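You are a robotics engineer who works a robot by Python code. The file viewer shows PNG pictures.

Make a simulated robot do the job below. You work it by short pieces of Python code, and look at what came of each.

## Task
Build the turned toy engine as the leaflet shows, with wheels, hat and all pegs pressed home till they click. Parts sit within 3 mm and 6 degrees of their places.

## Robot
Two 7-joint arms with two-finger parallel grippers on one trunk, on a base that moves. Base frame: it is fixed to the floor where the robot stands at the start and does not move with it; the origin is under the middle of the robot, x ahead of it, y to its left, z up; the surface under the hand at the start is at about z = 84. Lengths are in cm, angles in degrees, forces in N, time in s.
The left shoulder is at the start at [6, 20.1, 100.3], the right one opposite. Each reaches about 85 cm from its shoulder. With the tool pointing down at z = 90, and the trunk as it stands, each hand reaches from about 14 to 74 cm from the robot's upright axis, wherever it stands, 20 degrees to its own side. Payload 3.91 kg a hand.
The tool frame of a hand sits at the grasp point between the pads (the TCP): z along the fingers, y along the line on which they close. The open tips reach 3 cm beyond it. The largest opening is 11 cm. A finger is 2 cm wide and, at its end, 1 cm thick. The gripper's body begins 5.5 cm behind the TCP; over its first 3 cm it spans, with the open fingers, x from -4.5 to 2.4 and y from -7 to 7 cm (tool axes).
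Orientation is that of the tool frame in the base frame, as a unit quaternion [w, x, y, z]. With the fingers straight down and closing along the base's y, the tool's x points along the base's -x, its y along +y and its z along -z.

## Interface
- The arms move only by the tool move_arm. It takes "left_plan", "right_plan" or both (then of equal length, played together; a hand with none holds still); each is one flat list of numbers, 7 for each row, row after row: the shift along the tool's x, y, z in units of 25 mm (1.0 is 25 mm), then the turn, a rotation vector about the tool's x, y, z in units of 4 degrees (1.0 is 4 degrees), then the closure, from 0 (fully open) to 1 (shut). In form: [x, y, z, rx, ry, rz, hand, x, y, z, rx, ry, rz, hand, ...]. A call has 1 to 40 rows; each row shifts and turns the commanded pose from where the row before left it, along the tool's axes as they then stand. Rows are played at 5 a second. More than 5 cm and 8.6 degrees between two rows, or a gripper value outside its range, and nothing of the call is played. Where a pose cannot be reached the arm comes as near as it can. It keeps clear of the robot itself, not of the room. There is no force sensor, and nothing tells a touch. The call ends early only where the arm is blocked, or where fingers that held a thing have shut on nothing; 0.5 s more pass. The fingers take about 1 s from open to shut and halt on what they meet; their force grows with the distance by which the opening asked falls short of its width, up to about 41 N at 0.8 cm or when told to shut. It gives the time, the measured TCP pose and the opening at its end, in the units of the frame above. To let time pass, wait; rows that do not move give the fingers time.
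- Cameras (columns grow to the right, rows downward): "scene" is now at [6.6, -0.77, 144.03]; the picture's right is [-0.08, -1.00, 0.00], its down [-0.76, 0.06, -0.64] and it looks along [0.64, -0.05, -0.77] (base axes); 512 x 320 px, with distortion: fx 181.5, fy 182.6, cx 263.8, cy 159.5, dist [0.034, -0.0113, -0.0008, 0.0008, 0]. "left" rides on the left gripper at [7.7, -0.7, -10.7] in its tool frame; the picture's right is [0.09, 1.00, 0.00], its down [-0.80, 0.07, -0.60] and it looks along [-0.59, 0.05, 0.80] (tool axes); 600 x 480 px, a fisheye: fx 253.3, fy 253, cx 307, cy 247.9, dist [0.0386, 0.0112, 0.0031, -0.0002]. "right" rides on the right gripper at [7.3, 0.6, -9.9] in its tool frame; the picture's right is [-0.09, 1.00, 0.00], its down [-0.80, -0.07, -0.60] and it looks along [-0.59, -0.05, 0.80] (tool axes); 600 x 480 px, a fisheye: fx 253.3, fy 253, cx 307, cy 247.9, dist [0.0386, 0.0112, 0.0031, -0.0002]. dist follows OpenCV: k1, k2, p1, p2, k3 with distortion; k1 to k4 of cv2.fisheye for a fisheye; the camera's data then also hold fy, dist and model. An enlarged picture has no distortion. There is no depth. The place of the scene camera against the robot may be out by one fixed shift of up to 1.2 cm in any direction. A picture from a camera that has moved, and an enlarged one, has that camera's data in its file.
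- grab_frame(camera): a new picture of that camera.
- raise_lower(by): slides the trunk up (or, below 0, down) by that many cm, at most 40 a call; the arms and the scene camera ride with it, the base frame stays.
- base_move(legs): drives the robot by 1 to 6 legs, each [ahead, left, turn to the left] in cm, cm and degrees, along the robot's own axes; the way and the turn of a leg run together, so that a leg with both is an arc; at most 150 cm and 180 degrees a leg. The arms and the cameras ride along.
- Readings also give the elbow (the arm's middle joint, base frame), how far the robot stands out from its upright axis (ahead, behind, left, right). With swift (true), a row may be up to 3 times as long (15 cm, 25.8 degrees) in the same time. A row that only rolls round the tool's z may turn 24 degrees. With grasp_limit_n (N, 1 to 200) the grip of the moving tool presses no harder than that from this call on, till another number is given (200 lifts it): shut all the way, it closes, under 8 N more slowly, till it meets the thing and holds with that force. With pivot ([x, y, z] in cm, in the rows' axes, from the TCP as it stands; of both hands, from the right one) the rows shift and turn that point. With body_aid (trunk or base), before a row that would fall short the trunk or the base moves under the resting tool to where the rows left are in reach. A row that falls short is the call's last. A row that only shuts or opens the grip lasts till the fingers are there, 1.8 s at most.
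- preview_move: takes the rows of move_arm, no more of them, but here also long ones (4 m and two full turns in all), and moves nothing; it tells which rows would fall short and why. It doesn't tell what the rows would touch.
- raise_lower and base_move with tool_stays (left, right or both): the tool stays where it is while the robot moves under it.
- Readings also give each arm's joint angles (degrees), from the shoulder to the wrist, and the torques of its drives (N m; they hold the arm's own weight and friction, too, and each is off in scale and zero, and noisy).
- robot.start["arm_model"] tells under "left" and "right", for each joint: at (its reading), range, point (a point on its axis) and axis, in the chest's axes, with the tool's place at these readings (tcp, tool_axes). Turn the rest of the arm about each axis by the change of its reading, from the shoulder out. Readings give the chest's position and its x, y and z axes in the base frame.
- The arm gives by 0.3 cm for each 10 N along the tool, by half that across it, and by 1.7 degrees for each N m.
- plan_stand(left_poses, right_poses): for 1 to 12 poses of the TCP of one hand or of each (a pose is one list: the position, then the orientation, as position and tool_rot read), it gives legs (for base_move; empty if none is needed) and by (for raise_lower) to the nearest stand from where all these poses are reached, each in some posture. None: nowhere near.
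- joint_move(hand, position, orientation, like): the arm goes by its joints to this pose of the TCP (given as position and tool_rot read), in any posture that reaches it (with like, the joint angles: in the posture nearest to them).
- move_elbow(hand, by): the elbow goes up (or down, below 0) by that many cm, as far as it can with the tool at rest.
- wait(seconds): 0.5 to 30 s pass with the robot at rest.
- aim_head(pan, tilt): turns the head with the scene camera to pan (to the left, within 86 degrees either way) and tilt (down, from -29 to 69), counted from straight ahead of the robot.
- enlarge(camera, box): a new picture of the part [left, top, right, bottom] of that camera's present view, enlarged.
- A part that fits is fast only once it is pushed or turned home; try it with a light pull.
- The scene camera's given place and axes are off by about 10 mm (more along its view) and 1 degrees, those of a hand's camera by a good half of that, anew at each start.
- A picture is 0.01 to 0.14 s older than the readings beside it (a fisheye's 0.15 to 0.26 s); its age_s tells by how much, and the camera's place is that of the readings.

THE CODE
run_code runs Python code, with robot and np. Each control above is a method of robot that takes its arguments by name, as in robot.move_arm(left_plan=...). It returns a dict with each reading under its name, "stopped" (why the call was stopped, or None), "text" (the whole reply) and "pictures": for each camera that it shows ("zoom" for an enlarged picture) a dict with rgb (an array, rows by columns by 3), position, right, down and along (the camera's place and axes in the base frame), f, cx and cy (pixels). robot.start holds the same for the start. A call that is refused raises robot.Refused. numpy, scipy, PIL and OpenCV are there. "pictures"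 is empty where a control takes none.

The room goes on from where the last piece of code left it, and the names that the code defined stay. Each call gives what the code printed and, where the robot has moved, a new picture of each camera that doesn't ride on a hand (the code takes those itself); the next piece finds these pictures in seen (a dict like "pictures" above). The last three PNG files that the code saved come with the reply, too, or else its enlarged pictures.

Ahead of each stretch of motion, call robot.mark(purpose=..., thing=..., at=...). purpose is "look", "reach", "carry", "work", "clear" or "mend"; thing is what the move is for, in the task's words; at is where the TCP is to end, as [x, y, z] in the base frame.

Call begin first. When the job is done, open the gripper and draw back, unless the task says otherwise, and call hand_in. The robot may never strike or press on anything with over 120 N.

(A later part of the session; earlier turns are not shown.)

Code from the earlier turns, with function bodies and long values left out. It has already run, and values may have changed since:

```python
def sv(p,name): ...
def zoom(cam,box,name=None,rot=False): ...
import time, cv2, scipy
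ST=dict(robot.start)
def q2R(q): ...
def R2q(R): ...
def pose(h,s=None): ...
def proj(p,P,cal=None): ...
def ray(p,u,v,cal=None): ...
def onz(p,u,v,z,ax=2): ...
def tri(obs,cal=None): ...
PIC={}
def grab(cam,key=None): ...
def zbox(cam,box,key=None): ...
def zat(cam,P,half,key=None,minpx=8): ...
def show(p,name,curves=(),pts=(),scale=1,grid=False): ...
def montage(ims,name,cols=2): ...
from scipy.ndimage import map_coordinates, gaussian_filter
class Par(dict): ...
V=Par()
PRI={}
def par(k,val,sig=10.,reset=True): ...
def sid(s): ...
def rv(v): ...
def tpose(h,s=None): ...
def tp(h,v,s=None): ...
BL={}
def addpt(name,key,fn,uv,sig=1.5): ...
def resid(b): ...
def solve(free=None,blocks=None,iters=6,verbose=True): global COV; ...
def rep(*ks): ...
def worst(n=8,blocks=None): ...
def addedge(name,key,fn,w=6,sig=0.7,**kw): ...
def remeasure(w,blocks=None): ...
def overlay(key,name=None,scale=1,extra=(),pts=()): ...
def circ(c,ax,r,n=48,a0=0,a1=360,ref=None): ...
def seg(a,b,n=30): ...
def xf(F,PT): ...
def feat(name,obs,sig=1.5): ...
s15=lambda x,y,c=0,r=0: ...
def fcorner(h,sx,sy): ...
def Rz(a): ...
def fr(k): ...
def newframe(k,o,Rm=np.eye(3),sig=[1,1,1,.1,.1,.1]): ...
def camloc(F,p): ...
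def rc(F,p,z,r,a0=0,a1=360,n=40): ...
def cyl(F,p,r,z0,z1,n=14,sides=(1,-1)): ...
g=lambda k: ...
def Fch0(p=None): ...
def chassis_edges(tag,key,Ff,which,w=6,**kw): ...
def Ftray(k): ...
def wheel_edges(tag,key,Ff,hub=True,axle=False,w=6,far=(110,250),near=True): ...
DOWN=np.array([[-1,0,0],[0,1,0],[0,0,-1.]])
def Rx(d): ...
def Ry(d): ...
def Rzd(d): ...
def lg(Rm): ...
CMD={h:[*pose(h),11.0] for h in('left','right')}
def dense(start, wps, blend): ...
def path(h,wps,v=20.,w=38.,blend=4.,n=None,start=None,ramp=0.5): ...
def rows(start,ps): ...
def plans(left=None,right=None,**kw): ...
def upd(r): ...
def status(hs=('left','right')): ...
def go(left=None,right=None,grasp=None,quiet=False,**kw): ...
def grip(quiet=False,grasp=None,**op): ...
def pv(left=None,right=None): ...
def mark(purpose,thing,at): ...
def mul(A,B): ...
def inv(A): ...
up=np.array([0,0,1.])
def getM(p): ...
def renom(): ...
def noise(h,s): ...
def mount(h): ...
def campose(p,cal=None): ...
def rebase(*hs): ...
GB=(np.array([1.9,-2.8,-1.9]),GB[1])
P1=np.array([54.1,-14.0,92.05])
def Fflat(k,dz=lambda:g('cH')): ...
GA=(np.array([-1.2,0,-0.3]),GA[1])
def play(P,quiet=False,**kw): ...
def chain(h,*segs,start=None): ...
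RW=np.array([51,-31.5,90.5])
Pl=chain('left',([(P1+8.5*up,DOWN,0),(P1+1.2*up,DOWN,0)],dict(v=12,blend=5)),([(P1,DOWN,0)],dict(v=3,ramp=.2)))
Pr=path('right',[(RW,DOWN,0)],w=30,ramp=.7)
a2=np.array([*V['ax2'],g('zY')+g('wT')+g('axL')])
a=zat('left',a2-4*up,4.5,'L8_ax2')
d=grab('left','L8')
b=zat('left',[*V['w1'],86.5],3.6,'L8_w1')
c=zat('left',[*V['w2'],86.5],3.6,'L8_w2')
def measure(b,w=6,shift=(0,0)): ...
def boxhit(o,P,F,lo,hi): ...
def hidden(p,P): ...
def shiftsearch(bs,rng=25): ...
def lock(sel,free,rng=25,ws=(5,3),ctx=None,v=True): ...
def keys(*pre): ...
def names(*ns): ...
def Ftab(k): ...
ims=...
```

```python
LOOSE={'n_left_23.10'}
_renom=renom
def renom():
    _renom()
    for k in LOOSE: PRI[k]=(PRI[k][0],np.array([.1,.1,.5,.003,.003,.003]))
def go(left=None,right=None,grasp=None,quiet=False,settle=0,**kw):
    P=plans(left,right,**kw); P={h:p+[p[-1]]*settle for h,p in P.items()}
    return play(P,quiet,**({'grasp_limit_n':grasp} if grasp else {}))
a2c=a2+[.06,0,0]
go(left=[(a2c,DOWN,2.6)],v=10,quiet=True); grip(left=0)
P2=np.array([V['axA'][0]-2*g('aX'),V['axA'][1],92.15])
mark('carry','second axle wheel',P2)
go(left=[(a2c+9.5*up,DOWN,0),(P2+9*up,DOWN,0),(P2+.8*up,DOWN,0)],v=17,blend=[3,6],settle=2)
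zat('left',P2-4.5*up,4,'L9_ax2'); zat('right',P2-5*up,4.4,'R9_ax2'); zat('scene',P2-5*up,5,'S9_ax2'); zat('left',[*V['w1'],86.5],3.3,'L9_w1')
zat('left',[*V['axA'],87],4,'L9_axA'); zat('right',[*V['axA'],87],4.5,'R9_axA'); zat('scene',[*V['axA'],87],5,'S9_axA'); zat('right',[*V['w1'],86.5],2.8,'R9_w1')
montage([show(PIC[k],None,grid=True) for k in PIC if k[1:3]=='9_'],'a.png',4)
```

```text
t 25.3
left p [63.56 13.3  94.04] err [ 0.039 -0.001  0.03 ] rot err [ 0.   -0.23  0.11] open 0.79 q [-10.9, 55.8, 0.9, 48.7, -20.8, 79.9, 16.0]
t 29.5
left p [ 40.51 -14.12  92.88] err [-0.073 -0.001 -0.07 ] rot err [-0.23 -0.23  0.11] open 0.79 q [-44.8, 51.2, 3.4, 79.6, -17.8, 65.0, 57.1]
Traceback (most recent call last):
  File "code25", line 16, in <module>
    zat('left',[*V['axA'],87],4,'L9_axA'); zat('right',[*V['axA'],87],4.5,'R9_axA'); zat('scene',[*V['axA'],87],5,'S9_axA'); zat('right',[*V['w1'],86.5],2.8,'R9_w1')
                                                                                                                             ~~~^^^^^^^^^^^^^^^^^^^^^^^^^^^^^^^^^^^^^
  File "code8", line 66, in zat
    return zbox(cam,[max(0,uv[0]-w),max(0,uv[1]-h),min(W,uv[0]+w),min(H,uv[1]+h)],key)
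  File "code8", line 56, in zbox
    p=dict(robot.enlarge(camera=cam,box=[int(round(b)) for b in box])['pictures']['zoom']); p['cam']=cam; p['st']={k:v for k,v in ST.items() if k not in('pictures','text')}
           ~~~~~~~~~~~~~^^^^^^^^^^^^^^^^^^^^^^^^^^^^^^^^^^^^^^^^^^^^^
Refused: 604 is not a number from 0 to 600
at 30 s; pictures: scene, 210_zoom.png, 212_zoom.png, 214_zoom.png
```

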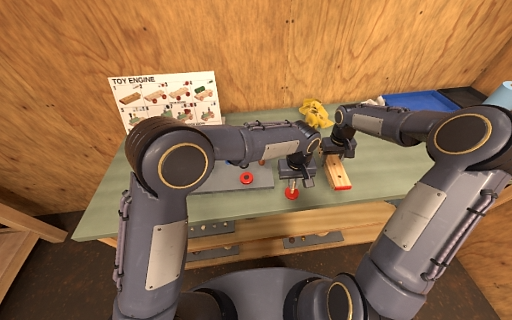

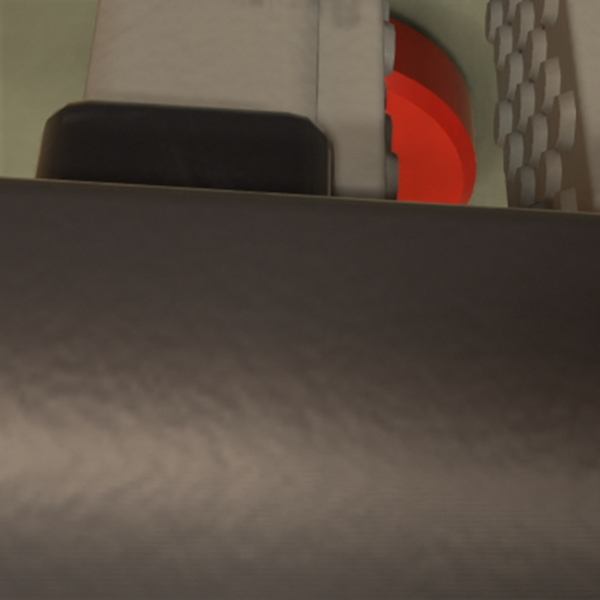

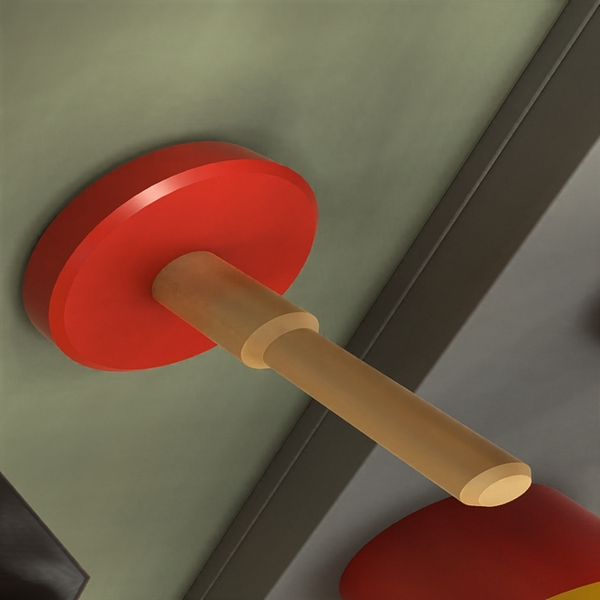

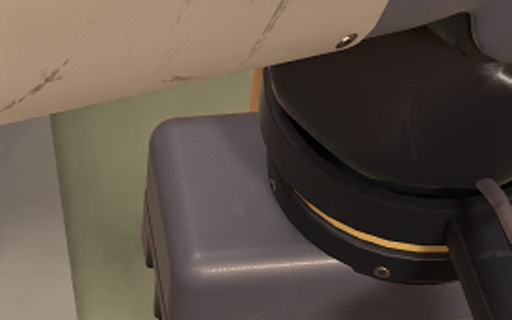

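```python
zat('scene',[*V['w1'],86.5],4,'S9_w1')
renom()
def Fhand(h,k): return lambda p:mul(tpose(h,p['st']),fr(k))
newframe('hAx2',[0,0,8.25],DOWN.T,[.2,.1,.2,.02,.02,1e-6])
for k in('L9_ax2','R9_ax2','S9_ax2'): wheel_edges('hAx2_',k,Fhand('left','hAx2'),hub=False,axle=True)
wheel_edges('axA_','R9_axA',Ftab('axA'),hub=False,axle=True)
for k in('L9_w1','S9_w1'): wheel_edges('w1_',k,Ftray('w1'))
lock(keys('L9','R9','S9'),names('hAx2'))
t=time.time(); solve(); print(time.time()-t); worst()
rep('cal_left','cal_right','fing','zT','zY','aX','wR','wT','axL','axA','hAx2',*[k for k in COV if k.startswith('n_')])
F=mul(tpose('left'),fr('hAx2')); print(F[0],F[1][:,2],'spacing',np.linalg.norm(F[0][:2]-V['axA']))
montage([overlay(k) for k in('L9_ax2','R9_ax2','S9_ax2','R9_axA')],'b.png')
```

```text
[(('hAx2', 'L9_ax2'), (-1, 2)), (('hAx2', 'R9_ax2'), (4, 2)), (('hAx2', 'S9_ax2'), (-1, 1)), (('axA', 'R9_axA'), (-2, 6)), (('w1', 'L9_w1'), (-3, 1)), (('w1', 'S9_w1'), (0, 0))]
rms 0.69 n 24 it 4
[(1.34, ('axA_axt', 'R9_axA')), (0.98, ('w1_side', 'L9_w1')), (0.81, ('axA_side', 'R9_axA')), (0.8, ('axA_ax', 'R9_axA'))]
rms 0.56 n 218 it 4
3.2371528148651123
[(1.67, ('ax1', 'R0_tm')), (1.44, ('ax2_axt', 'L6_ax2')), (1.38, ('axA_axt', 'R7_ax1')), (1.33, ('ax1', 'L1_ax1')), (1.29, ('ax1_axt', 'L1_ax1')), (1.19, ('axA_ax', 'L7_ax1')), (1.15, ('ax2_axt', 'R0_tb')), (1.09, ('axA_axt', 'R9_axA'))]
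cal_left [-0.567 -0.393  0.895  0.004 -0.    -0.003] +- [0.017 0.07  0.099 0.001 0.001 0.001]
cal_right [-0.176  0.659 -2.299  0.001  0.001  0.006] +- [0.023 0.071 0.1   0.001 0.001 0.001]
fing [0.988 0.11  3.11 ] +- [0.011 0.018 0.116]
zT [83.894] +- [0.12]
zY [85.802] +- [0.119]
aX [6.8] +- [0.008]
wR [2.593] +- [0.002]
wT [1.419] +- [0.006]
axL [6.796] +- [0.006]
axA [ 54.188 -14.128] +- [0.03  0.018]
hAx2 [ 0.029 -0.015  8.186  0.     0.006  0.   ] +- [0.028 0.013 0.119 0.001 0.002 0.   ]
n_left_0.00 [-0.071  0.058 -0.029  0.    -0.003 -0.   ] +- [0.028 0.027 0.023 0.001 0.001 0.001]
n_left_19.00 [-0.047  0.13   0.017  0.    -0.     0.001] +- [0.02  0.02  0.024 0.001 0.001 0.001]
n_left_20.50 [ 0.022 -0.119 -0.082  0.001  0.     0.001] +- [0.02  0.019 0.021 0.001 0.001 0.001]
n_left_23.10 [-0.034 -0.052  0.396 -0.001  0.002  0.001] +- [0.032 0.026 0.028 0.001 0.002 0.001]
n_left_29.50 [ 0.019  0.032 -0.016  0.     0.001 -0.002] +- [0.021 0.019 0.023 0.001 0.001 0.001]
n_left_4.30 [ 0.073 -0.074 -0.049 -0.001  0.001  0.   ] +- [0.024 0.022 0.019 0.001 0.001 0.001]
n_right_0.00 [ 0.098 -0.078  0.061 -0.001 -0.001 -0.   ] +- [0.023 0.021 0.024 0.001 0.001 0.001]
n_right_20.50 [ 0.013 -0.033  0.037 -0.     0.    -0.   ] +- [0.027 0.026 0.028 0.001 0.001 0.001]
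n_right_29.50 [-0.046  0.051 -0.069  0.    -0.001  0.001] +- [0.027 0.023 0.024 0.001 0.001 0.001]
n_right_4.30 [-0.031  0.061  0.062  0.002  0.     0.001] +- [0.03  0.029 0.023 0.001 0.001 0.001]
n_scene_0.00 [-0.003 -0.002 -0.006  0.    -0.    -0.   ] +- [0.027 0.028 0.026 0.001 0.001 0.001]
n_scene_20.50 [-0.028  0.006  0.051  0.001  0.    -0.001] +- [0.043 0.044 0.042 0.001 0.001 0.001]
n_scene_29.50 [ 0.029 -0.001 -0.034 -0.001 -0.     0.001] +- [0.044 0.046 0.042 0.001 0.001 0.001]
n_scene_4.30 [ 0.003 -0.001  0.002  0.    -0.    -0.   ] +- [0.028 0.028 0.028 0.001 0.001 0.001]
n_scene_8.90 [ 0.    -0.    -0.002  0.     0.    -0.   ] +- [0.05  0.05  0.046 0.001 0.001 0.001]
[ 40.525 -14.132  84.679] [0.003 0.004 1.   ] spacing 13.662806029328431
at 30 s; pictures: b.png
```

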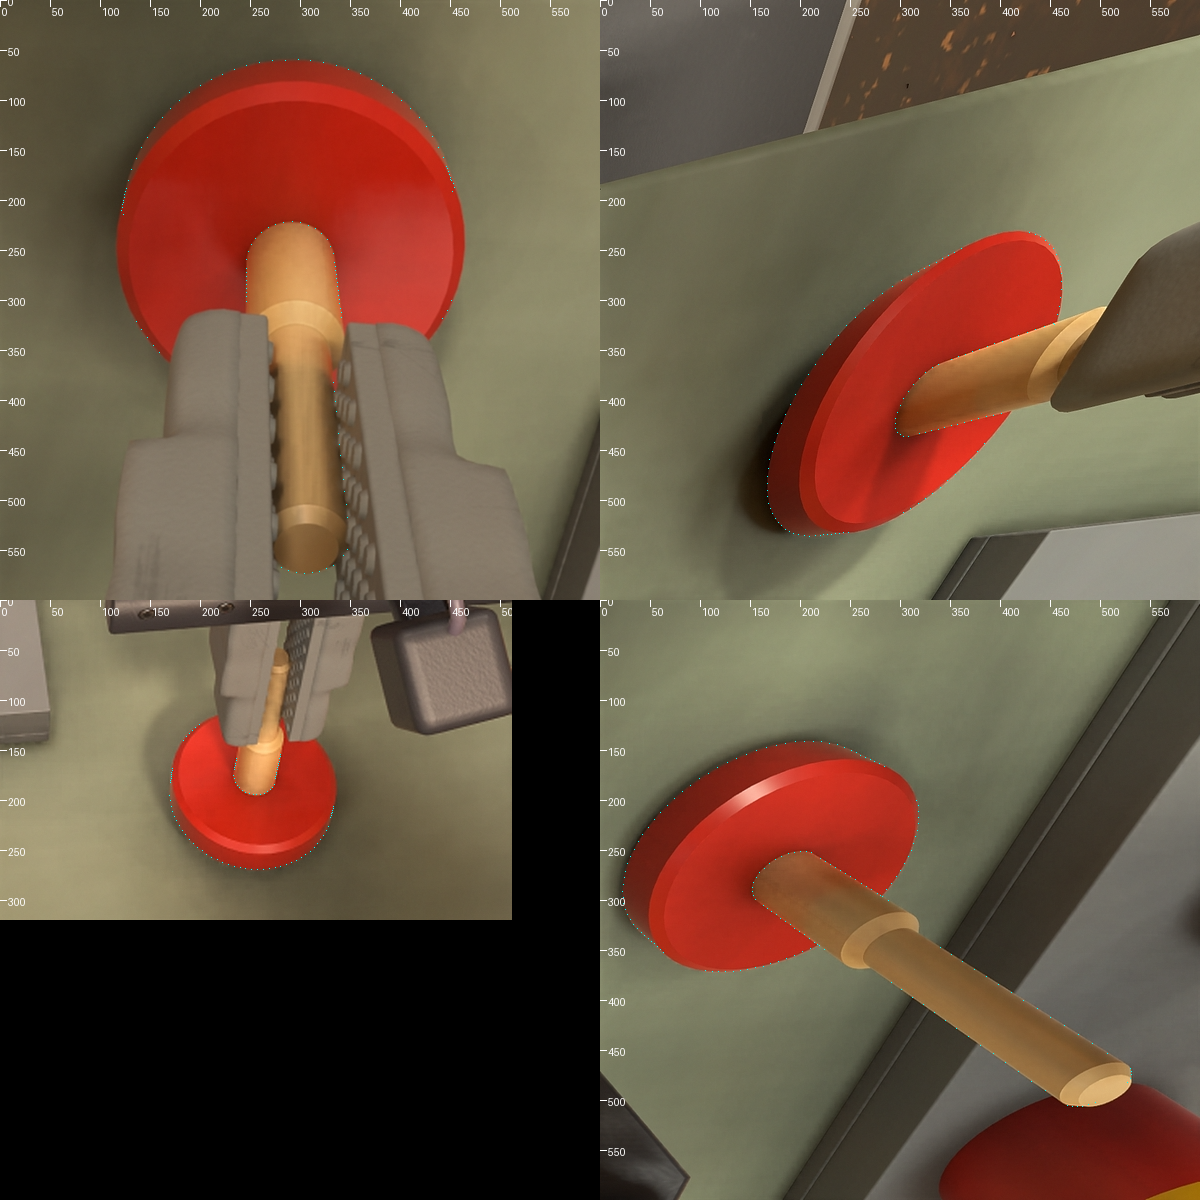

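```python
go(left=[(CMD['left'][0]+[.06,0,-.87],DOWN,0)],v=3,ramp=.2)
mark('clear','second axle wheel',P2+6*up)
grip(left=4.0)
zat('left',P2-5*up,4.2,'L10_ax2'); zat('right',P2-5.5*up,4.4,'R10_ax2'); zat('scene',P2-5*up,5,'S10_ax2'); zat('left',[*V['w1'],86.5],3.3,'L10_w1'); zat('right',[*V['axA'],87],4.5,'R10_axA');zat('scene',[*V['w1'],86.5],4,'S10_w1')
renom(); par('axB',[40.59,-14.13],1)
for k in('L10_ax2','R10_ax2','S10_ax2'): wheel_edges('axB_',k,Ftab('axB'),hub=False,axle=True)
wheel_edges('axA_','R10_axA',Ftab('axA'),hub=False,axle=True)
for k in('L10_w1','S10_w1'): wheel_edges('w1_',k,Ftray('w1'))
lock(keys('L10','R10','S10'),names('axB')); rep('axB'); print('spacing',np.linalg.norm(V['axB']-V['axA']))
# chassis in the right hand
newframe('hA',*inv(GA),[.3,.1,.3,.02,.02,.02])
zat('right',tp('right',[8,0,0]),5,'R10_F'); zat('right',tp('right',[2,0,0]),4.5,'R10_B')
chassis_edges('hA_','R10_F',Fhand('right','hA'),'h1 tR tL'); chassis_edges('hA_','R10_B',Fhand('right','hA'),'h2 tR tL')
lock(keys('R10_F','R10_B'),names('hA')); rep('hA')
FH=(np.array([48,-22.5,97.]),Rx(45)@Rzd(180)); AH=mul(FH,inv(fr('hA'))); BH=mul(FH,GB); Bpre=(BH[0]-5*BH[1][:,2],BH[1])
WL=[(CMD['left'][0]+5*up,DOWN,5),(Bpre[0]+[-1,3.5,2],Rx(-28)@DOWN,6.5),(*Bpre,6.5)]
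WR=[(CMD['right'][0]+[0,0,3],Rx(10)@DOWN,0),(AH[0]+[0,-5,-.5],Rx(33)@DOWN,0),(*AH,0)]
print(Bpre[0],AH[0])
pv(left=WL+[(*BH,6.5)],right=WR+[(*AH,0)])
```

```text
t 30.4
left p [ 40.54 -13.92  92.15] err [-0.103  0.199  0.07 ] rot err [-0.23 -0.11  0.11] open 0.79 q [-44.6, 51.9, 3.2, 80.1, -18.0, 63.9, 57.2]
t 31.2
left p [ 40.51 -13.97  91.83] err [-0.133  0.149 -0.25 ] rot err [-0.11 -0.11  0.11] open 3.99 q [-44.5, 52.0, 3.2, 80.0, -18.0, 63.9, 57.1]
[(('axB', 'L10_ax2'), (7, -9)), (('axB', 'R10_ax2'), (2, -1)), (('axB', 'S10_ax2'), (-1, 2)), (('axA', 'R10_axA'), (-1, 4)), (('w1', 'L10_w1'), (1, -9)), (('w1', 'S10_w1'), (0, 1))]
rms 0.69 n 20 it 4
[(0.94, ('axA_side', 'R10_axA')), (0.93, ('axA_axt', 'R10_axA')), (0.84, ('w1_far', 'L10_w1')), (0.72, ('w1_side', 'L10_w1'))]
axB [ 40.525 -14.091] +- [0.009 0.009]
spacing 13.663298456687738
[(('hA', 'R10_F'), (0, -1)), (('hA', 'R10_B'), (0, 1))]
rms 0.3 n 12 it 2
[(0.18, ('hA_h2', 'R10_B')), (0.18, ('hA_h1', 'R10_F')), (0.14, ('hA_tR', 'R10_B')), (0.14, ('hA_tL', 'R10_B'))]
hA [ 1.186 -0.002 -0.323 -0.     0.     0.001] +- [0.004 0.004 0.012 0.007 0.002 0.001]
[ 46.1   -15.641 101.172] [ 49.186 -22.269  96.774]
every row is in reach
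at 31 s; pictures: scene, 232_zoom.png, 234_zoom.png, 236_zoom.png
```

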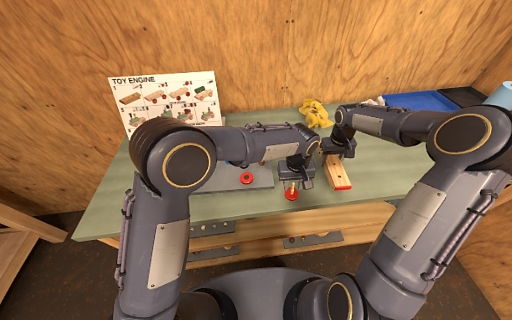

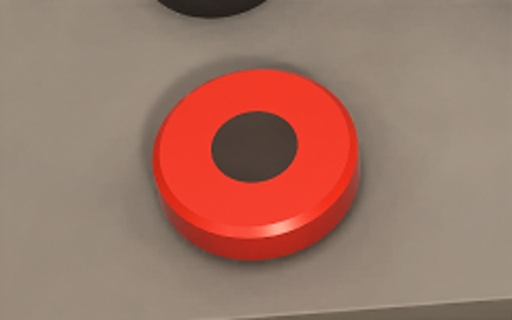

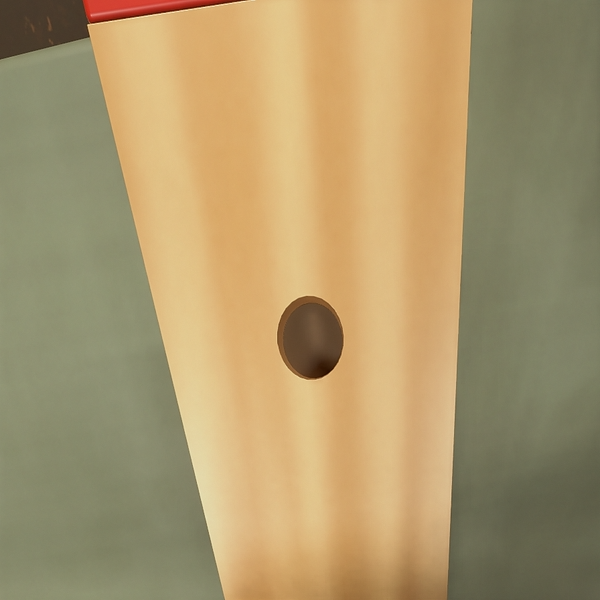

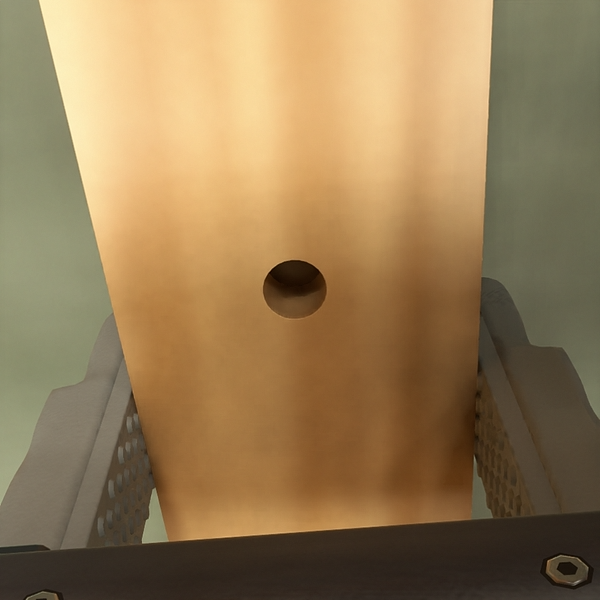

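```python
from scipy.spatial import cKDTree
def boxpts(lo,hi,d=.45):
    ax=[np.linspace(l,h,max(2,int((h-l)/d)+1)) for l,h in zip(lo,hi)]; G=np.stack(np.meshgrid(*ax,indexing='ij'),-1); m=np.ones(G.shape[:3],bool); m[1:-1,1:-1,1:-1]=False; return G[m]
def cylpts(r,z0,z1,d=.4):
    o=[circ([0,0,z],[0,0,1],r,max(8,int(6.3*r/d)))[0] for z in np.linspace(z0,z1,max(2,int((z1-z0)/d)+1))]
    o+=[circ([0,0,z],[0,0,1],q,max(4,int(6.3*q/d)))[0] for z in(z0,z1) for q in np.arange(0.01,r,d)]
    return np.vstack(o)
def T(F,P): return np.array(F[0])+np.array(P,float)@F[1].T
BODY={h:np.vstack([boxpts([-4.5,-5.6,-11.5],[2.6,5.6,-5.5],.7),cylpts(4.4,-25,-11.5,.9),boxpts(mount(h)[0]-[2.2,2,3.2],mount(h)[0]+[3,2,1.2],.7),boxpts([0,-1.5,-13.8],[8,1.5,-10.5],.8)]) for h in('left','right')}
FING=np.vstack([boxpts([-1,0,1],[1,1.1,3.1],.35),boxpts([-1,0,-8],[1,1.6,1.1],.4)])
def handpts(h,q,op=None):
    w=(q[2] if op is None else max(op,q[2]))/2; return T(q,np.vstack([BODY[h],FING+[0,w,0],(FING+[0,w,0])*[1,-1,1]]))
CH=np.vstack([boxpts([-11.4,-2.8,-1.6],[12,2.8,0]),boxpts([-10,-2.8,-3.8],[10,2.8,-1.6])])
WH=cylpts(2.6,0,1.4); AXW=np.vstack([WH,cylpts(.65,1.4,3.9),cylpts(.45,3.9,8.2)])
zY=g('zY');zT=g('zT')
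OBS=dict(axA=AXW+[*V['axA'],zT],axB=AXW+[*V['axB'],zT],w1=WH+[*V['w1'],zY],w2=WH+[*V['w2'],zY],door=cylpts(2.1,0,2.1)+[55.1,3.5,zY],barrel=cylpts(1.45,0,3.3)+[55,-4,zY],driver=cylpts(1.25,0,6.6)+[60.6,4.5,zY],hat=cylpts(1.6,0,1.8)+[57.6,9.8,zY],cab=cylpts(2.8,0,5.5)+[62.9,-4,zY],dome=cylpts(1.25,0,7)+[63.5,20.3,zY],chim=cylpts(1.5,0,9.5)+[63.7,26.3,zY],boiler=boxpts([53.5,16.5,zY],[58.5,27.8,zY+4.6]),tray=boxpts([43.3,-8.9,zT],[69.6,30,zY],.8),
 leaflet=np.array([[71.9+t*14,y,84+t*26.5] for t in np.linspace(0,1,40) for y in np.linspace(12.5,52,50)]))
def clear(P,held={},skip=(),ops={},lim=2.5):
    n=max(len(p) for p in P.values()); Q={h:(P[h]+[P[h][-1]]*(n-len(P[h])) if h in P else [CMD[h]]*n) for h in('left','right')}
    trees={k:cKDTree(v) for k,v in OBS.items() if k not in skip}; out={}
    def note(k,d,i):
        if d<out.get(k,(lim,))[0]: out[k]=(round(float(d),2),i)
    for i in range(n):
        pts={}
        for h in Q:
            pts[h]=handpts(h,Q[h][i],ops.get(h,ST[h+'_opening'] if CMD[h][2]==0 else None))
            if h in held: pts[h+'_held']=T(mul(Q[h][i][:2],held[h][0]),held[h][1])
        for a,pa in pts.items():
            if a.split('_')[0] in P:
                note((a,'table'),pa[:,2].min()-zT,i)
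                for k,t in trees.items(): note((a,k),t.query(pa,distance_upper_bound=lim)[0].min(),i)
            if a.startswith('left'):
                for b,pb in pts.items():
                    if b.startswith('right'): note((a,b),cKDTree(pb).query(pa,distance_upper_bound=lim)[0].min(),i)
    print('rows',n,'near:',out); return out
P=plans(left=WL,right=WR,v=12,w=28,blend=2.5)
o=clear(P,{'right':(fr('hA'),CH)})
```

```text
rows 13 near: {('left', 'axB'): (1.57, 0), ('left', 'right'): (1.13, 12), ('left', 'right_held'): (2.33, 12)}
at 31 s; pictures: none, as the robot has not moved
```

```python
mark('reach','chassis (hand to hand, to turn it on its side)',BH[0])
play({h:p+[p[-1]] for h,p in P.items()})
F=mul(tpose('right'),fr('hA'))
zat('left',T(F,[6.8,-2.8,-1.9]),4,'L11_F'); zat('left',T(F,[-2,-2.8,-1.9]),6,'L11_B'); grab('left','L11'); zat('scene',F[0],13,'S11_ch')
hp=[T(F,[x,-2.8,-2.55]) for x in(6.8,-6.8)]
montage([show(PIC[k],None,grid=True,pts=hp) for k in('L11_F','L11_B','L11','S11_ch')],'a.png')
```

```text
t 34.4
left p [ 45.97 -15.56 101.15] err [-0.13   0.081 -0.022] rot err [-0.28  0.04  0.11] open 6.48 q [-16.2, 42.6, 24.7, 86.2, 6.8, 40.0, 28.2]
right p [ 49.29 -22.11  96.78] err [0.104 0.159 0.006] rot err [-0.18  0.21  0.15] open 5.57 q [32.6, 31.3, 25.7, 86.3, 12.1, 69.9, -14.6]
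at 34 s; pictures: scene, a.png
```

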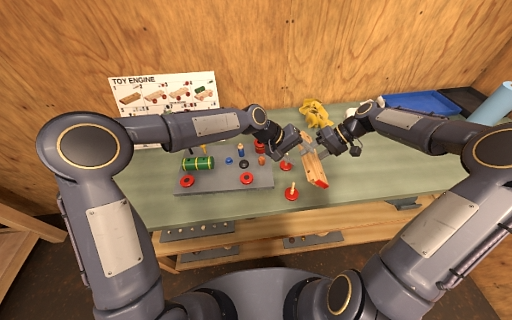

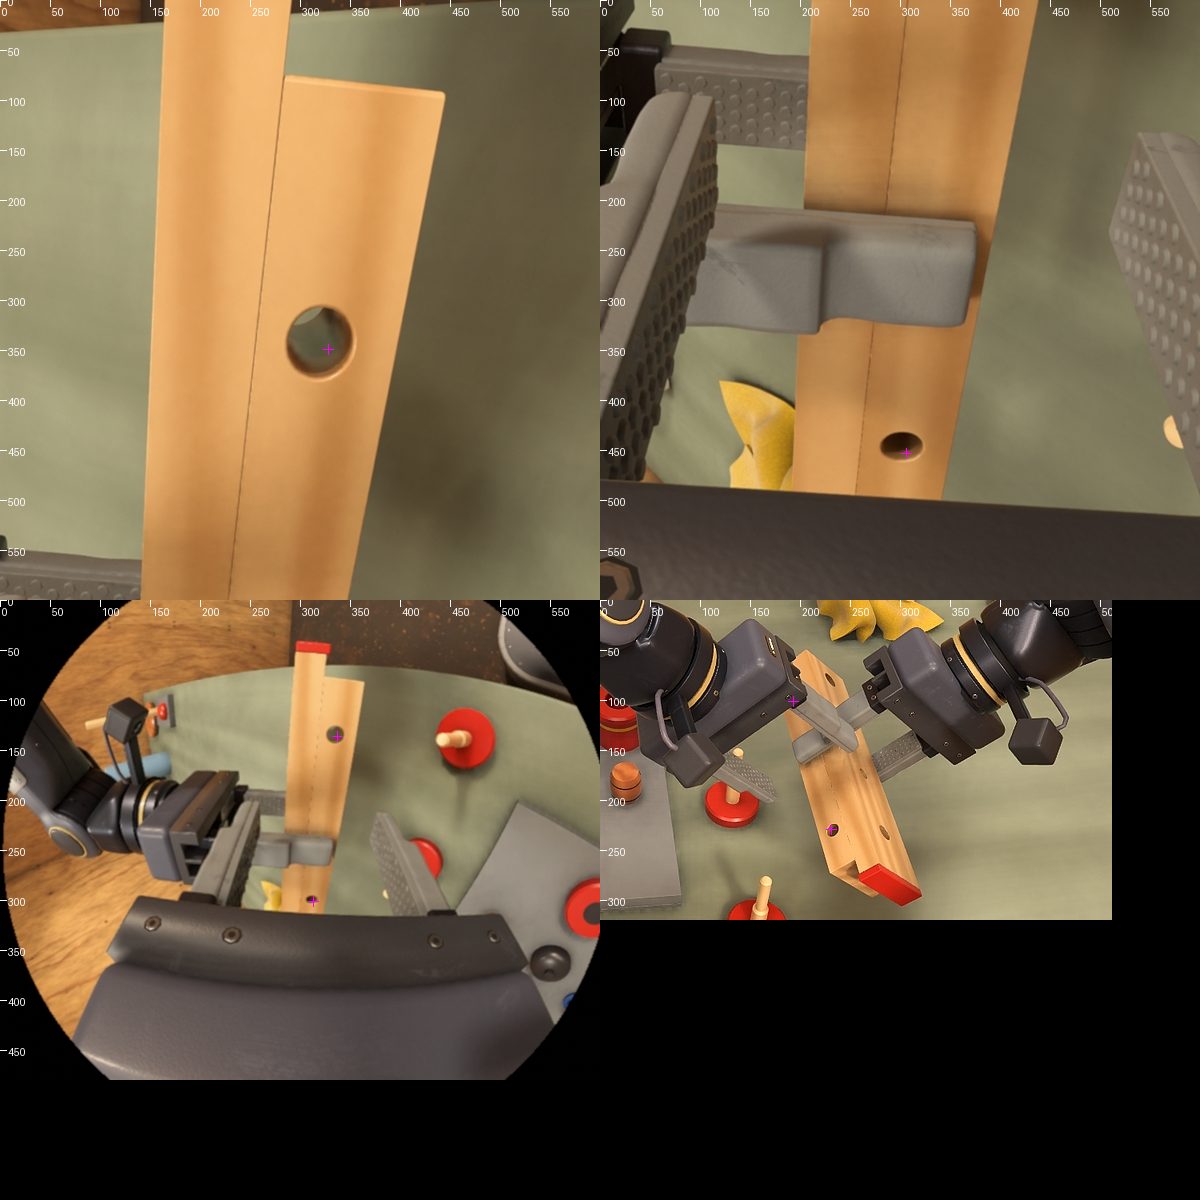

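```python
par('aR2',.48,.1)
zat('left',[*V['axB'],86],4,'L11_axB'); zat('left',[*V['w1'],86.5],2.6,'L11_w1'); zat('scene',T(F,[6,0,-1.5]),7,'S11_F'); zat('scene',[*V['axB'],86],4.5,'S11_axB'); zat('scene',[*V['w1'],86.5],4,'S11_w1')
zat('right',tp('right',[8,0,0]),5,'R11_F'); zat('right',tp('right',[2,0,0]),4.5,'R11_B')
renom()
chassis_edges('hA_','L11_F',Fhand('right','hA'),'aFR tR bR wFR'); chassis_edges('hA_','L11_B',Fhand('right','hA'),'aBR tR bR'); chassis_edges('hA_','S11_F',Fhand('right','hA'),'aFR h1 tL bR')
chassis_edges('hA_','R11_F',Fhand('right','hA'),'h1 tR tL'); chassis_edges('hA_','R11_B',Fhand('right','hA'),'h2 tR tL')
for k in('L11_axB','S11_axB'): wheel_edges('axB_',k,Ftab('axB'),hub=False,axle=True)
for k in('L11_w1','S11_w1'): wheel_edges('w1_',k,Ftray('w1'))
lock(keys('L11','R11','S11'),names('aR2')); solve(); worst()
rep('cal_left','cal_right','fing','zT','zY','aX','aZ','cH','aR2','hA',*[k for k in COV if k.endswith(sid(ST))])
rebase('left'); F=mul(tpose('right'),fr('hA')); BH=mul(F,GB)
go(left=[(*BH,5.6)],v=8,settle=1)
zat('left',T(F,[6.8,-2.8,-1.9]),4,'L12_F'); zat('left',T(F,[0,-2.8,-1.9]),5,'L12_B'); renom()
chassis_edges('hA_','L12_F',Fhand('right','hA'),'aFR tR bR wFR'); chassis_edges('hA_','L12_B',Fhand('right','hA'),'tR bR')
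lock(keys('L12'),names()); G=mul(inv(mul(tpose('right'),fr('hA'))),tpose('left')); print(G[0],np.degrees(lg(G[1]@GB[1].T)))
montage([overlay(k) for k in('L12_F','L12_B')],'a.png')
```

```text
[(('hA', 'L11_F'), (-11, -8)), (('hA', 'L11_B'), (-9, -8)), (('hA', 'S11_F'), (2, 2)), (('hA', 'R11_F'), (0, -1)), (('hA', 'R11_B'), (0, 0)), (('axB', 'L11_axB'), (-10, -4)), (('axB', 'S11_axB'), (0, 0)), (('w1', 'L11_w1'), (-4, -3)), (('w1', 'S11_w1'), (0, 1))]
rms 0.76 n 19 it 4
[(1.76, ('hA_aFR', 'L11_F')), (1.69, ('hA_aBR', 'L11_B')), (1.63, ('hA_bR', 'L11_B')), (1.06, ('hA_bR', 'L11_F'))]
rms 0.57 n 263 it 5
[(1.64, ('ax1', 'R0_tm')), (1.39, ('ax2_axt', 'L6_ax2')), (1.36, ('ax1_axt', 'L1_ax1')), (1.34, ('axA_axt', 'R7_ax1')), (1.34, ('ax1', 'L1_ax1')), (1.15, ('axA_axt', 'R9_axA')), (1.13, ('ax2_axt', 'R0_tb')), (1.06, ('w1_side', 'L9_w1'))]
cal_left [-0.565 -0.311  0.783  0.004 -0.001 -0.002] +- [0.015 0.031 0.036 0.001 0.001 0.001]
cal_right [-0.173  0.729 -2.408  0.001  0.001  0.006] +- [0.021 0.031 0.037 0.001 0.001 0.001]
fing [0.988 0.112 2.979] +- [0.011 0.017 0.054]
zT [84.036] +- [0.04]
zY [85.931] +- [0.04]
aX [6.807] +- [0.007]
aZ [2.575] +- [0.006]
cH [3.8] +- [0.006]
aR2 [0.502] +- [0.003]
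hA [ 1.188  0.002 -0.451  0.002 -0.001  0.001] +- [0.025 0.013 0.04  0.003 0.001 0.001]
n_left_34.40 [ 0.022  0.031 -0.027  0.002 -0.001  0.   ] +- [0.017 0.03  0.022 0.001 0.001 0.001]
n_right_34.40 [-0.015 -0.019 -0.014  0.001 -0.001  0.001] +- [0.019 0.03  0.024 0.001 0.001 0.001]
n_scene_34.40 [-0.017  0.015  0.017  0.    -0.    -0.001] +- [0.04  0.042 0.035 0.001 0.001 0.001]
t 36.2
left p [ 46.27 -19.14  97.69] err [ 0.09  -0.009 -0.024] rot err [-0.01 -0.07 -0.08] open 5.5 q [-19.6, 49.2, 23.3, 83.5, 5.8, 35.5, 28.8]
[(('hA', 'L12_F'), (7, -1)), (('hA', 'L12_B'), (8, 0))]
rms 0.64 n 12 it 0
[(0.75, ('hA_aFR', 'L12_F')), (0.45, ('hA_tR', 'L12_B')), (0.35, ('hA_bR', 'L12_F')), (0.28, ('hA_bR', 'L12_B'))]
[ 1.79  -2.758 -1.784] [-0.122  0.224  0.116]
at 36 s; pictures: scene, a.png
```

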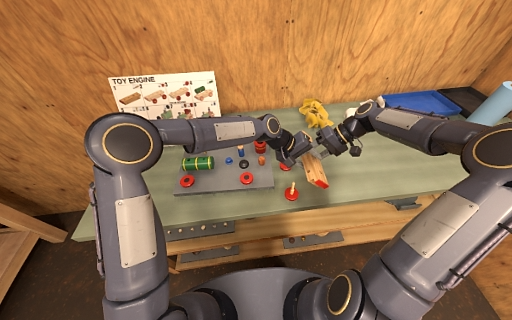

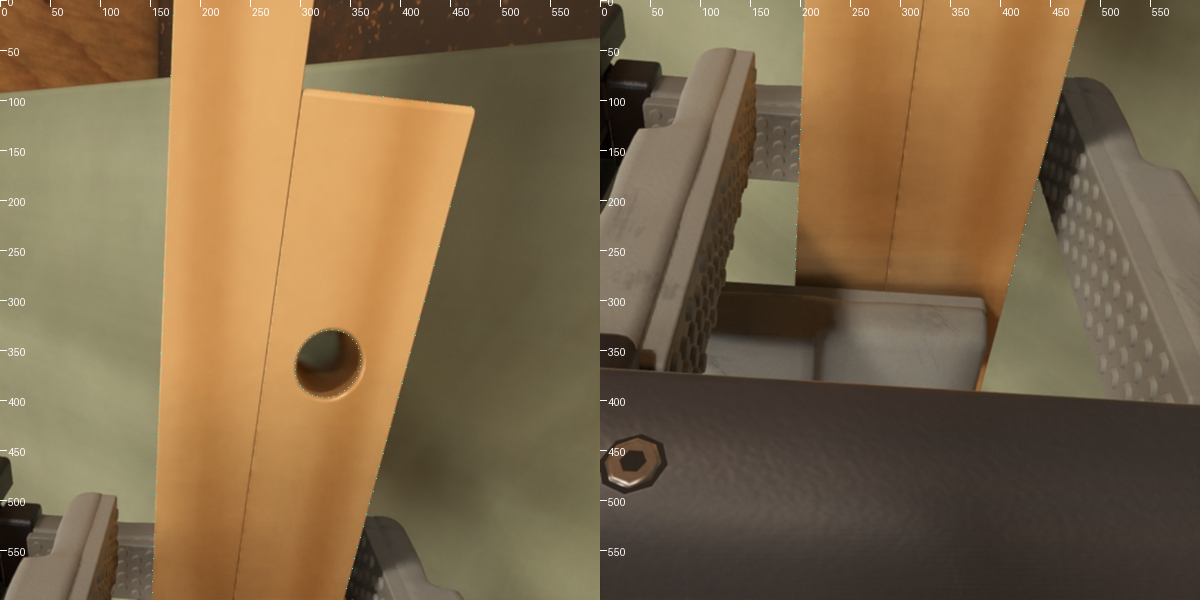

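```python
grip(left=0)
assert 3.5<ST['left_opening']<4.0
mark('clear','chassis',CMD['right'][0]-7*CMD['right'][1][:,2])
grip(right=7.6)
def Fside(z):
    a=np.array([*V['axA'],z]);b=np.array([*V['axB'],z]); x=(b-a)/np.linalg.norm(b-a); y=-up; zc=np.cross(x,y)
    return (a+b)/2+g('aZ')*zc,np.stack([x,y,zc],1)
zT=g('zT');zY=g('zY'); ztip=zT+g('wT')+g('axL')
GBm=(np.array([1.79,-2.76,-1.9]),GB[1]); Bh=mul(Fside(ztip+.7+2.8),GBm)
Pr=path('right',[(CMD['right'][0]-7*CMD['right'][1][:,2],CMD['right'][1],7.6)],v=12)
Pl=[CMD['left']]*3+path('left',[((CMD['left'][0]+Bh[0])/2+1.6*up,Rx(-22)@DOWN,0),(*Bh,0)],w=28,v=10)
o=clear({'left':Pl,'right':Pr},{'left':(inv(GBm),CH)})
assert min(v[0] for v in o.values())>.55
mark('carry','chassis onto the axles',Bh[0])
play({'left':Pl+[Pl[-1]],'right':Pr})
F=mul(tpose('left'),inv(GBm))
zat('left',T(F,[6.8,-2.8,-1.9]),4,'L13_F'); zat('left',T(F,[1,-2.8,-1.9]),5,'L13_B'); zat('left',[*V['w1'],86.5],3,'L13_w1'); grab('left','L13'); grab('right','R13')
zat('right',T(F,[6.8,4,-1]),8,'R13_F'); zat('right',T(F,[-6.8,4,-1]),8,'R13_B'); zat('scene',T(F,[6.8,4,-2]),8,'S13_F'); zat('scene',[*V['w1'],86.5],4,'S13_w1')
montage([show(PIC[k],None,grid=True) for k in PIC if k[1:3]=='13'],'a.png',3)
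```

```text
t 37.6
left p [ 46.27 -19.1   97.67] err [ 0.09   0.031 -0.044] rot err [-0.01  0.08 -0.02] open 3.79 q [-19.6, 49.2, 23.3, 83.4, 5.9, 35.7, 28.8]
t 38.7
right p [ 49.24 -21.99  96.71] err [ 0.054  0.279 -0.064] rot err [-0.22  0.1   0.11] open 7.57 q [32.6, 31.0, 25.7, 86.7, 12.2, 69.6, -14.5]
rows 14 near: {('left', 'right'): (1.0, 2), ('left_held', 'right'): (0.87, 2), ('left_held', 'axA'): (0.86, 13), ('left_held', 'axB'): (0.86, 13)}
t 42.1
left p [ 45.5  -14.81  98.57] err [-0.062 -0.031  0.062] rot err [-0.   -0.11 -0.06] open 3.79 q [-44.5, 54.5, 0.9, 61.7, -15.2, 78.5, 49.9]
right p [ 49.24 -26.93 101.58] err [ 0.055  0.289 -0.144] rot err [-0.22  0.1   0.11] open 7.57 q [35.0, 28.5, 25.2, 77.9, 12.5, 81.5, -14.5]
at 42 s; pictures: scene, a.png
```

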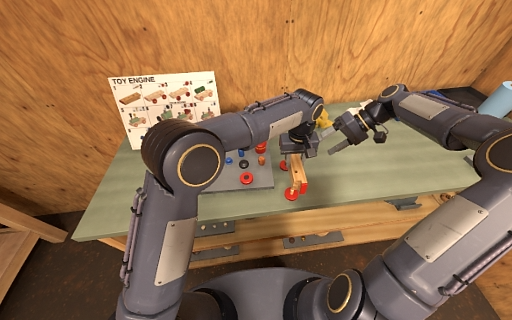

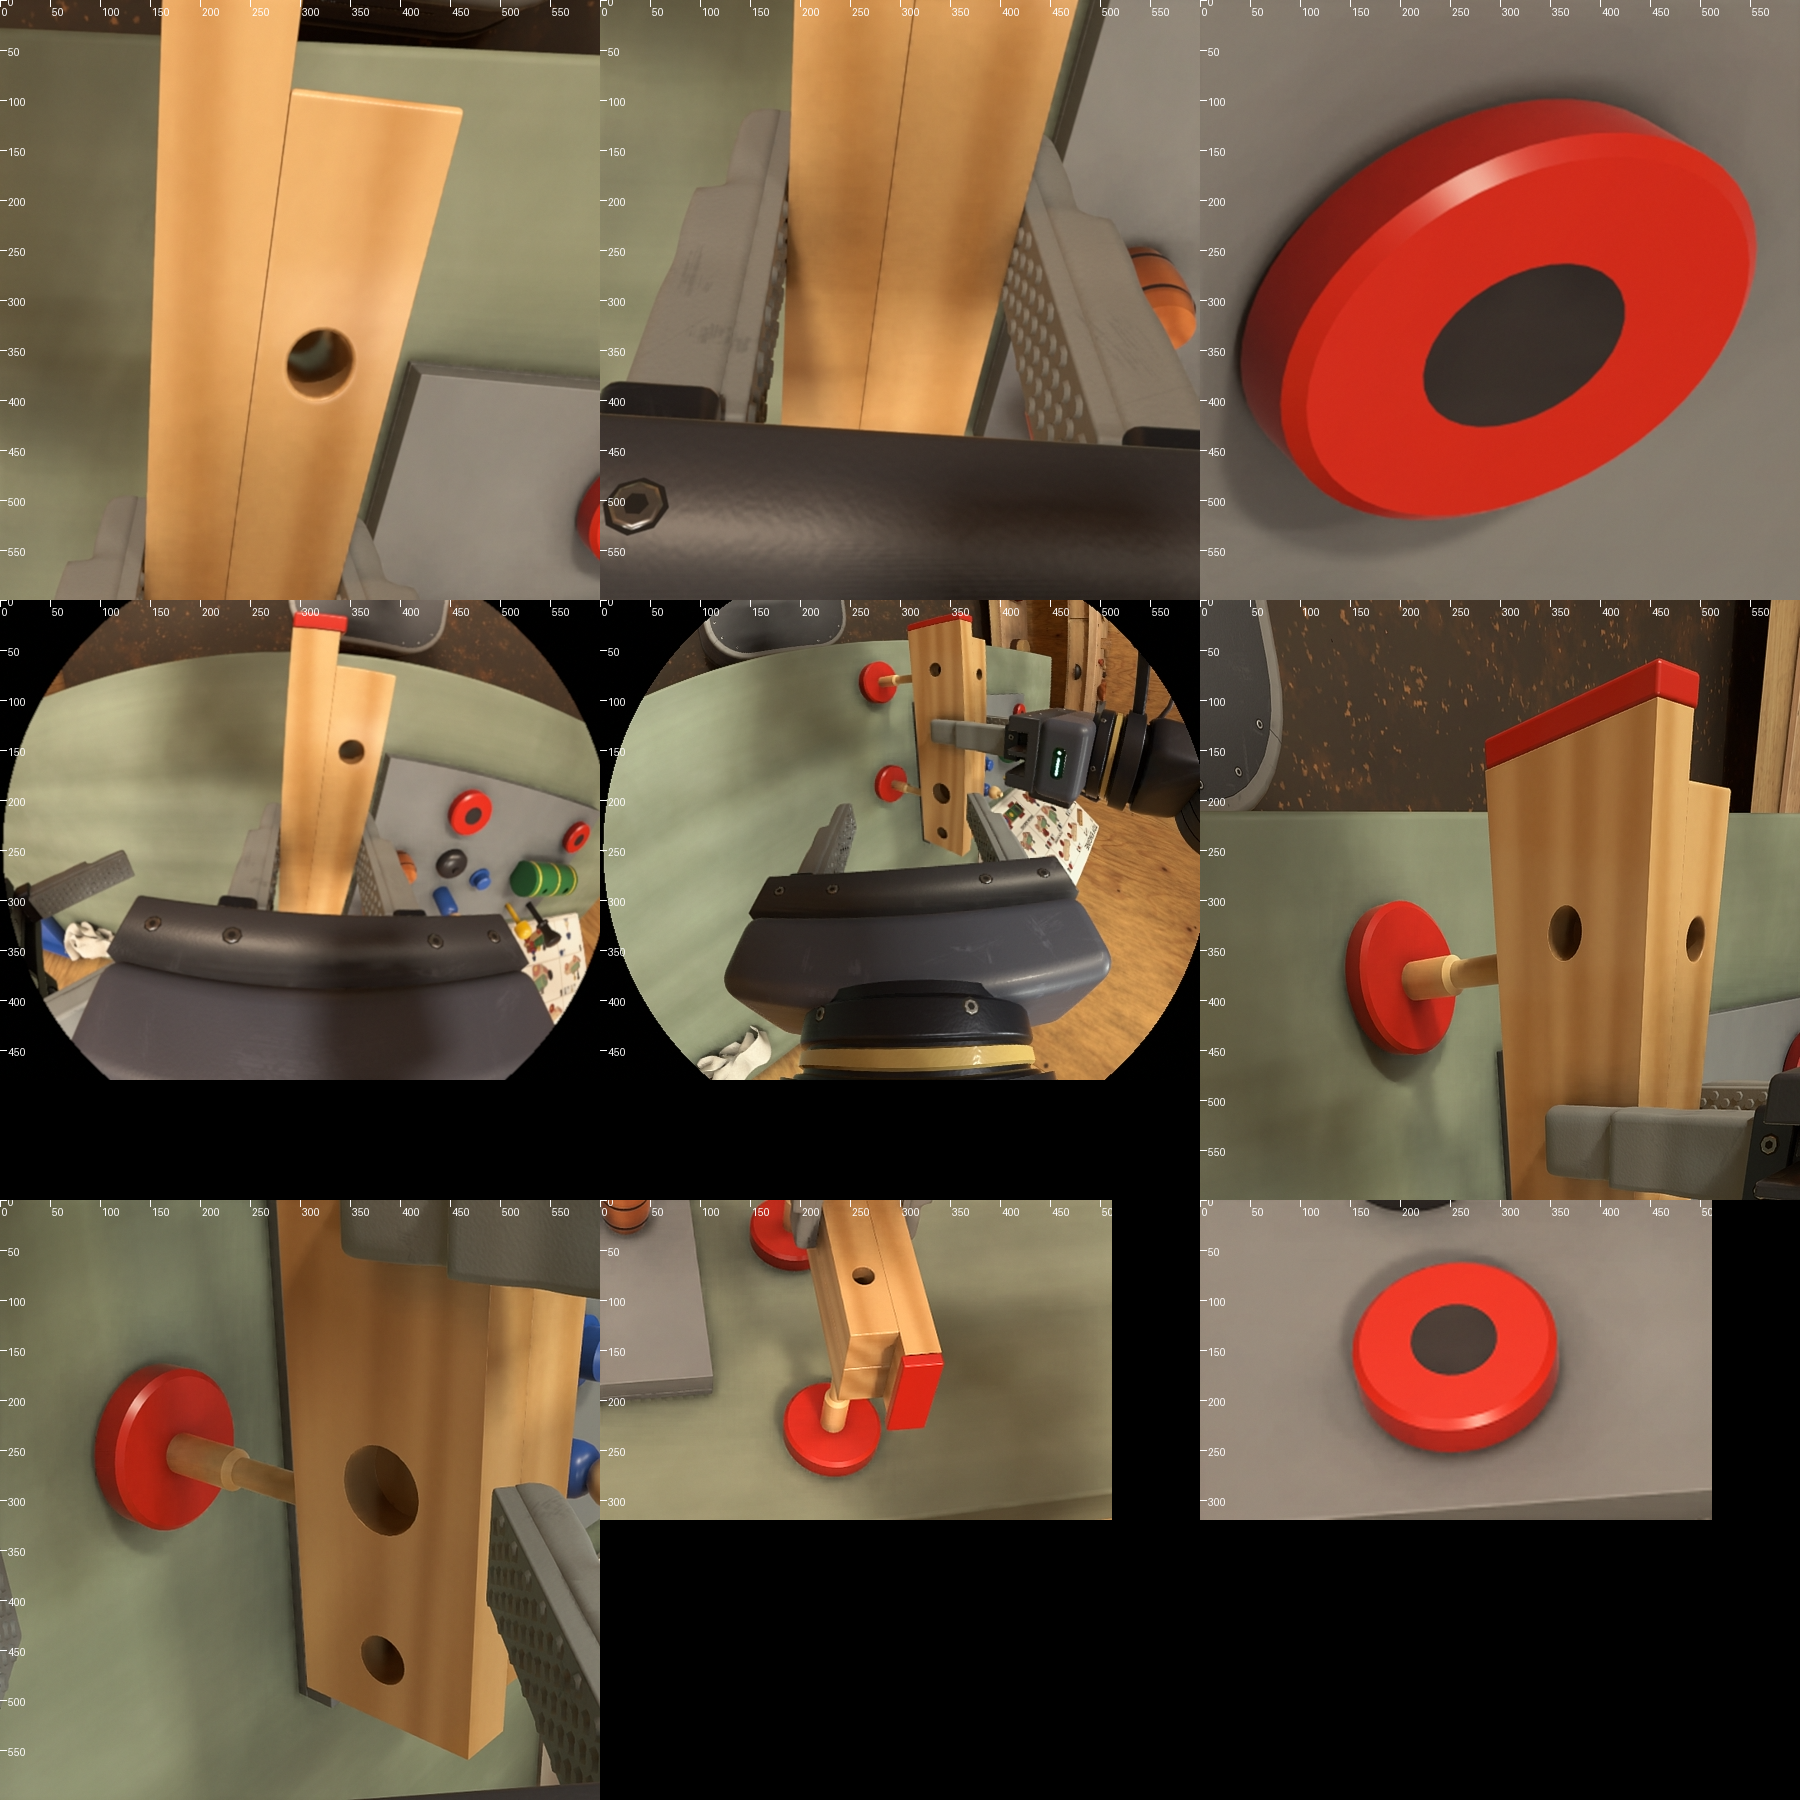

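```python
renom(); newframe('hB',*inv(GBm),[.3,.1,.3,.02,.02,.02]); FB=Fhand('left','hB')
def chocc(F): return [(F,[-11.3,-2.7,-1.55],[11.9,2.7,-.08]),(F,[-9.9,-2.7,-3.72],[9.9,2.7,-1.5])]
for k in('R13_F','R13_B','S13_F'): PIC[k]['occl']=chocc(F)
chassis_edges('hB_','L13_F',FB,'aFR tR bR wFR'); chassis_edges('hB_','L13_B',FB,'tR bR'); chassis_edges('hB_','S13_F',FB,'aFR tR bR')
chassis_edges('hB_','R13_F',FB,'h1 tL bR aFR wFR'); chassis_edges('hB_','R13_B',FB,'h3 h4 tL tB')
for k in('R13_F','S13_F'): wheel_edges('axB_',k,Ftab('axB'),hub=False,axle=True)
wheel_edges('axA_','R13_B',Ftab('axA'),hub=False,axle=True)
for k in('L13_w1','S13_w1'): wheel_edges('w1_',k,Ftray('w1'))
lock(keys('L13','R13','S13'),names('hB'),rng=15); rep('hB',*[k for k in COV if k.endswith(sid(ST))])
F=mul(tpose('left'),fr('hB'))
for x,k in((g('aX'),'axB'),(-g('aX'),'axA')): print(k,'mouth',T(F,[x,2.8,-g('aZ')])-[*V[k],ztip],'top',T(F,[x,-2.8,-g('aZ')])-[*V[k],ztip])
montage([overlay(k) for k in('R13_F','R13_B','S13_F','L13_F')],'a.png')
```

```text
[(('hB', 'L13_F'), (-2, 0)), (('hB', 'L13_B'), (0, -8)), (('hB', 'S13_F'), (1, -2)), (('hB', 'R13_F'), (-5, 0)), (('hB', 'R13_B'), (-5, -1)), (('axB', 'R13_F'), (-2, -1)), (('axB', 'S13_F'), (0, 1)), (('axA', 'R13_B'), (-1, -1)), (('w1', 'L13_w1'), (8, -1)), (('w1', 'S13_w1'), (0, 0))]
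rms 0.64 n 24 it 2
[(1.6, ('hB_aFR', 'L13_F')), (1.37, ('w1_side', 'L13_w1')), (0.99, ('axA_ax', 'R13_B')), (0.8, ('hB_bR', 'L13_F'))]
hB [-1.804 -1.924  2.767  0.004  0.001 -0.002] +- [0.004 0.006 0.012 0.002 0.001 0.001]
n_left_42.10 [ 0.03  -0.072 -0.01  -0.001 -0.001  0.   ] +- [0.009 0.009 0.013 0.001 0.001 0.001]
n_right_42.10 [ 0.038 -0.034  0.064  0.002  0.002 -0.002] +- [0.017 0.013 0.017 0.001 0.001 0.001]
n_scene_42.10 [-0.036  0.025 -0.053  0.    -0.001 -0.001] +- [0.038 0.042 0.033 0.001 0.001 0.001]
axB mouth [ 0.013 -0.156  0.729] top [ 0.006 -0.127  6.329]
axA mouth [-0.037 -0.135  0.747] top [-0.044 -0.106  6.347]
at 42 s; pictures: a.png
```

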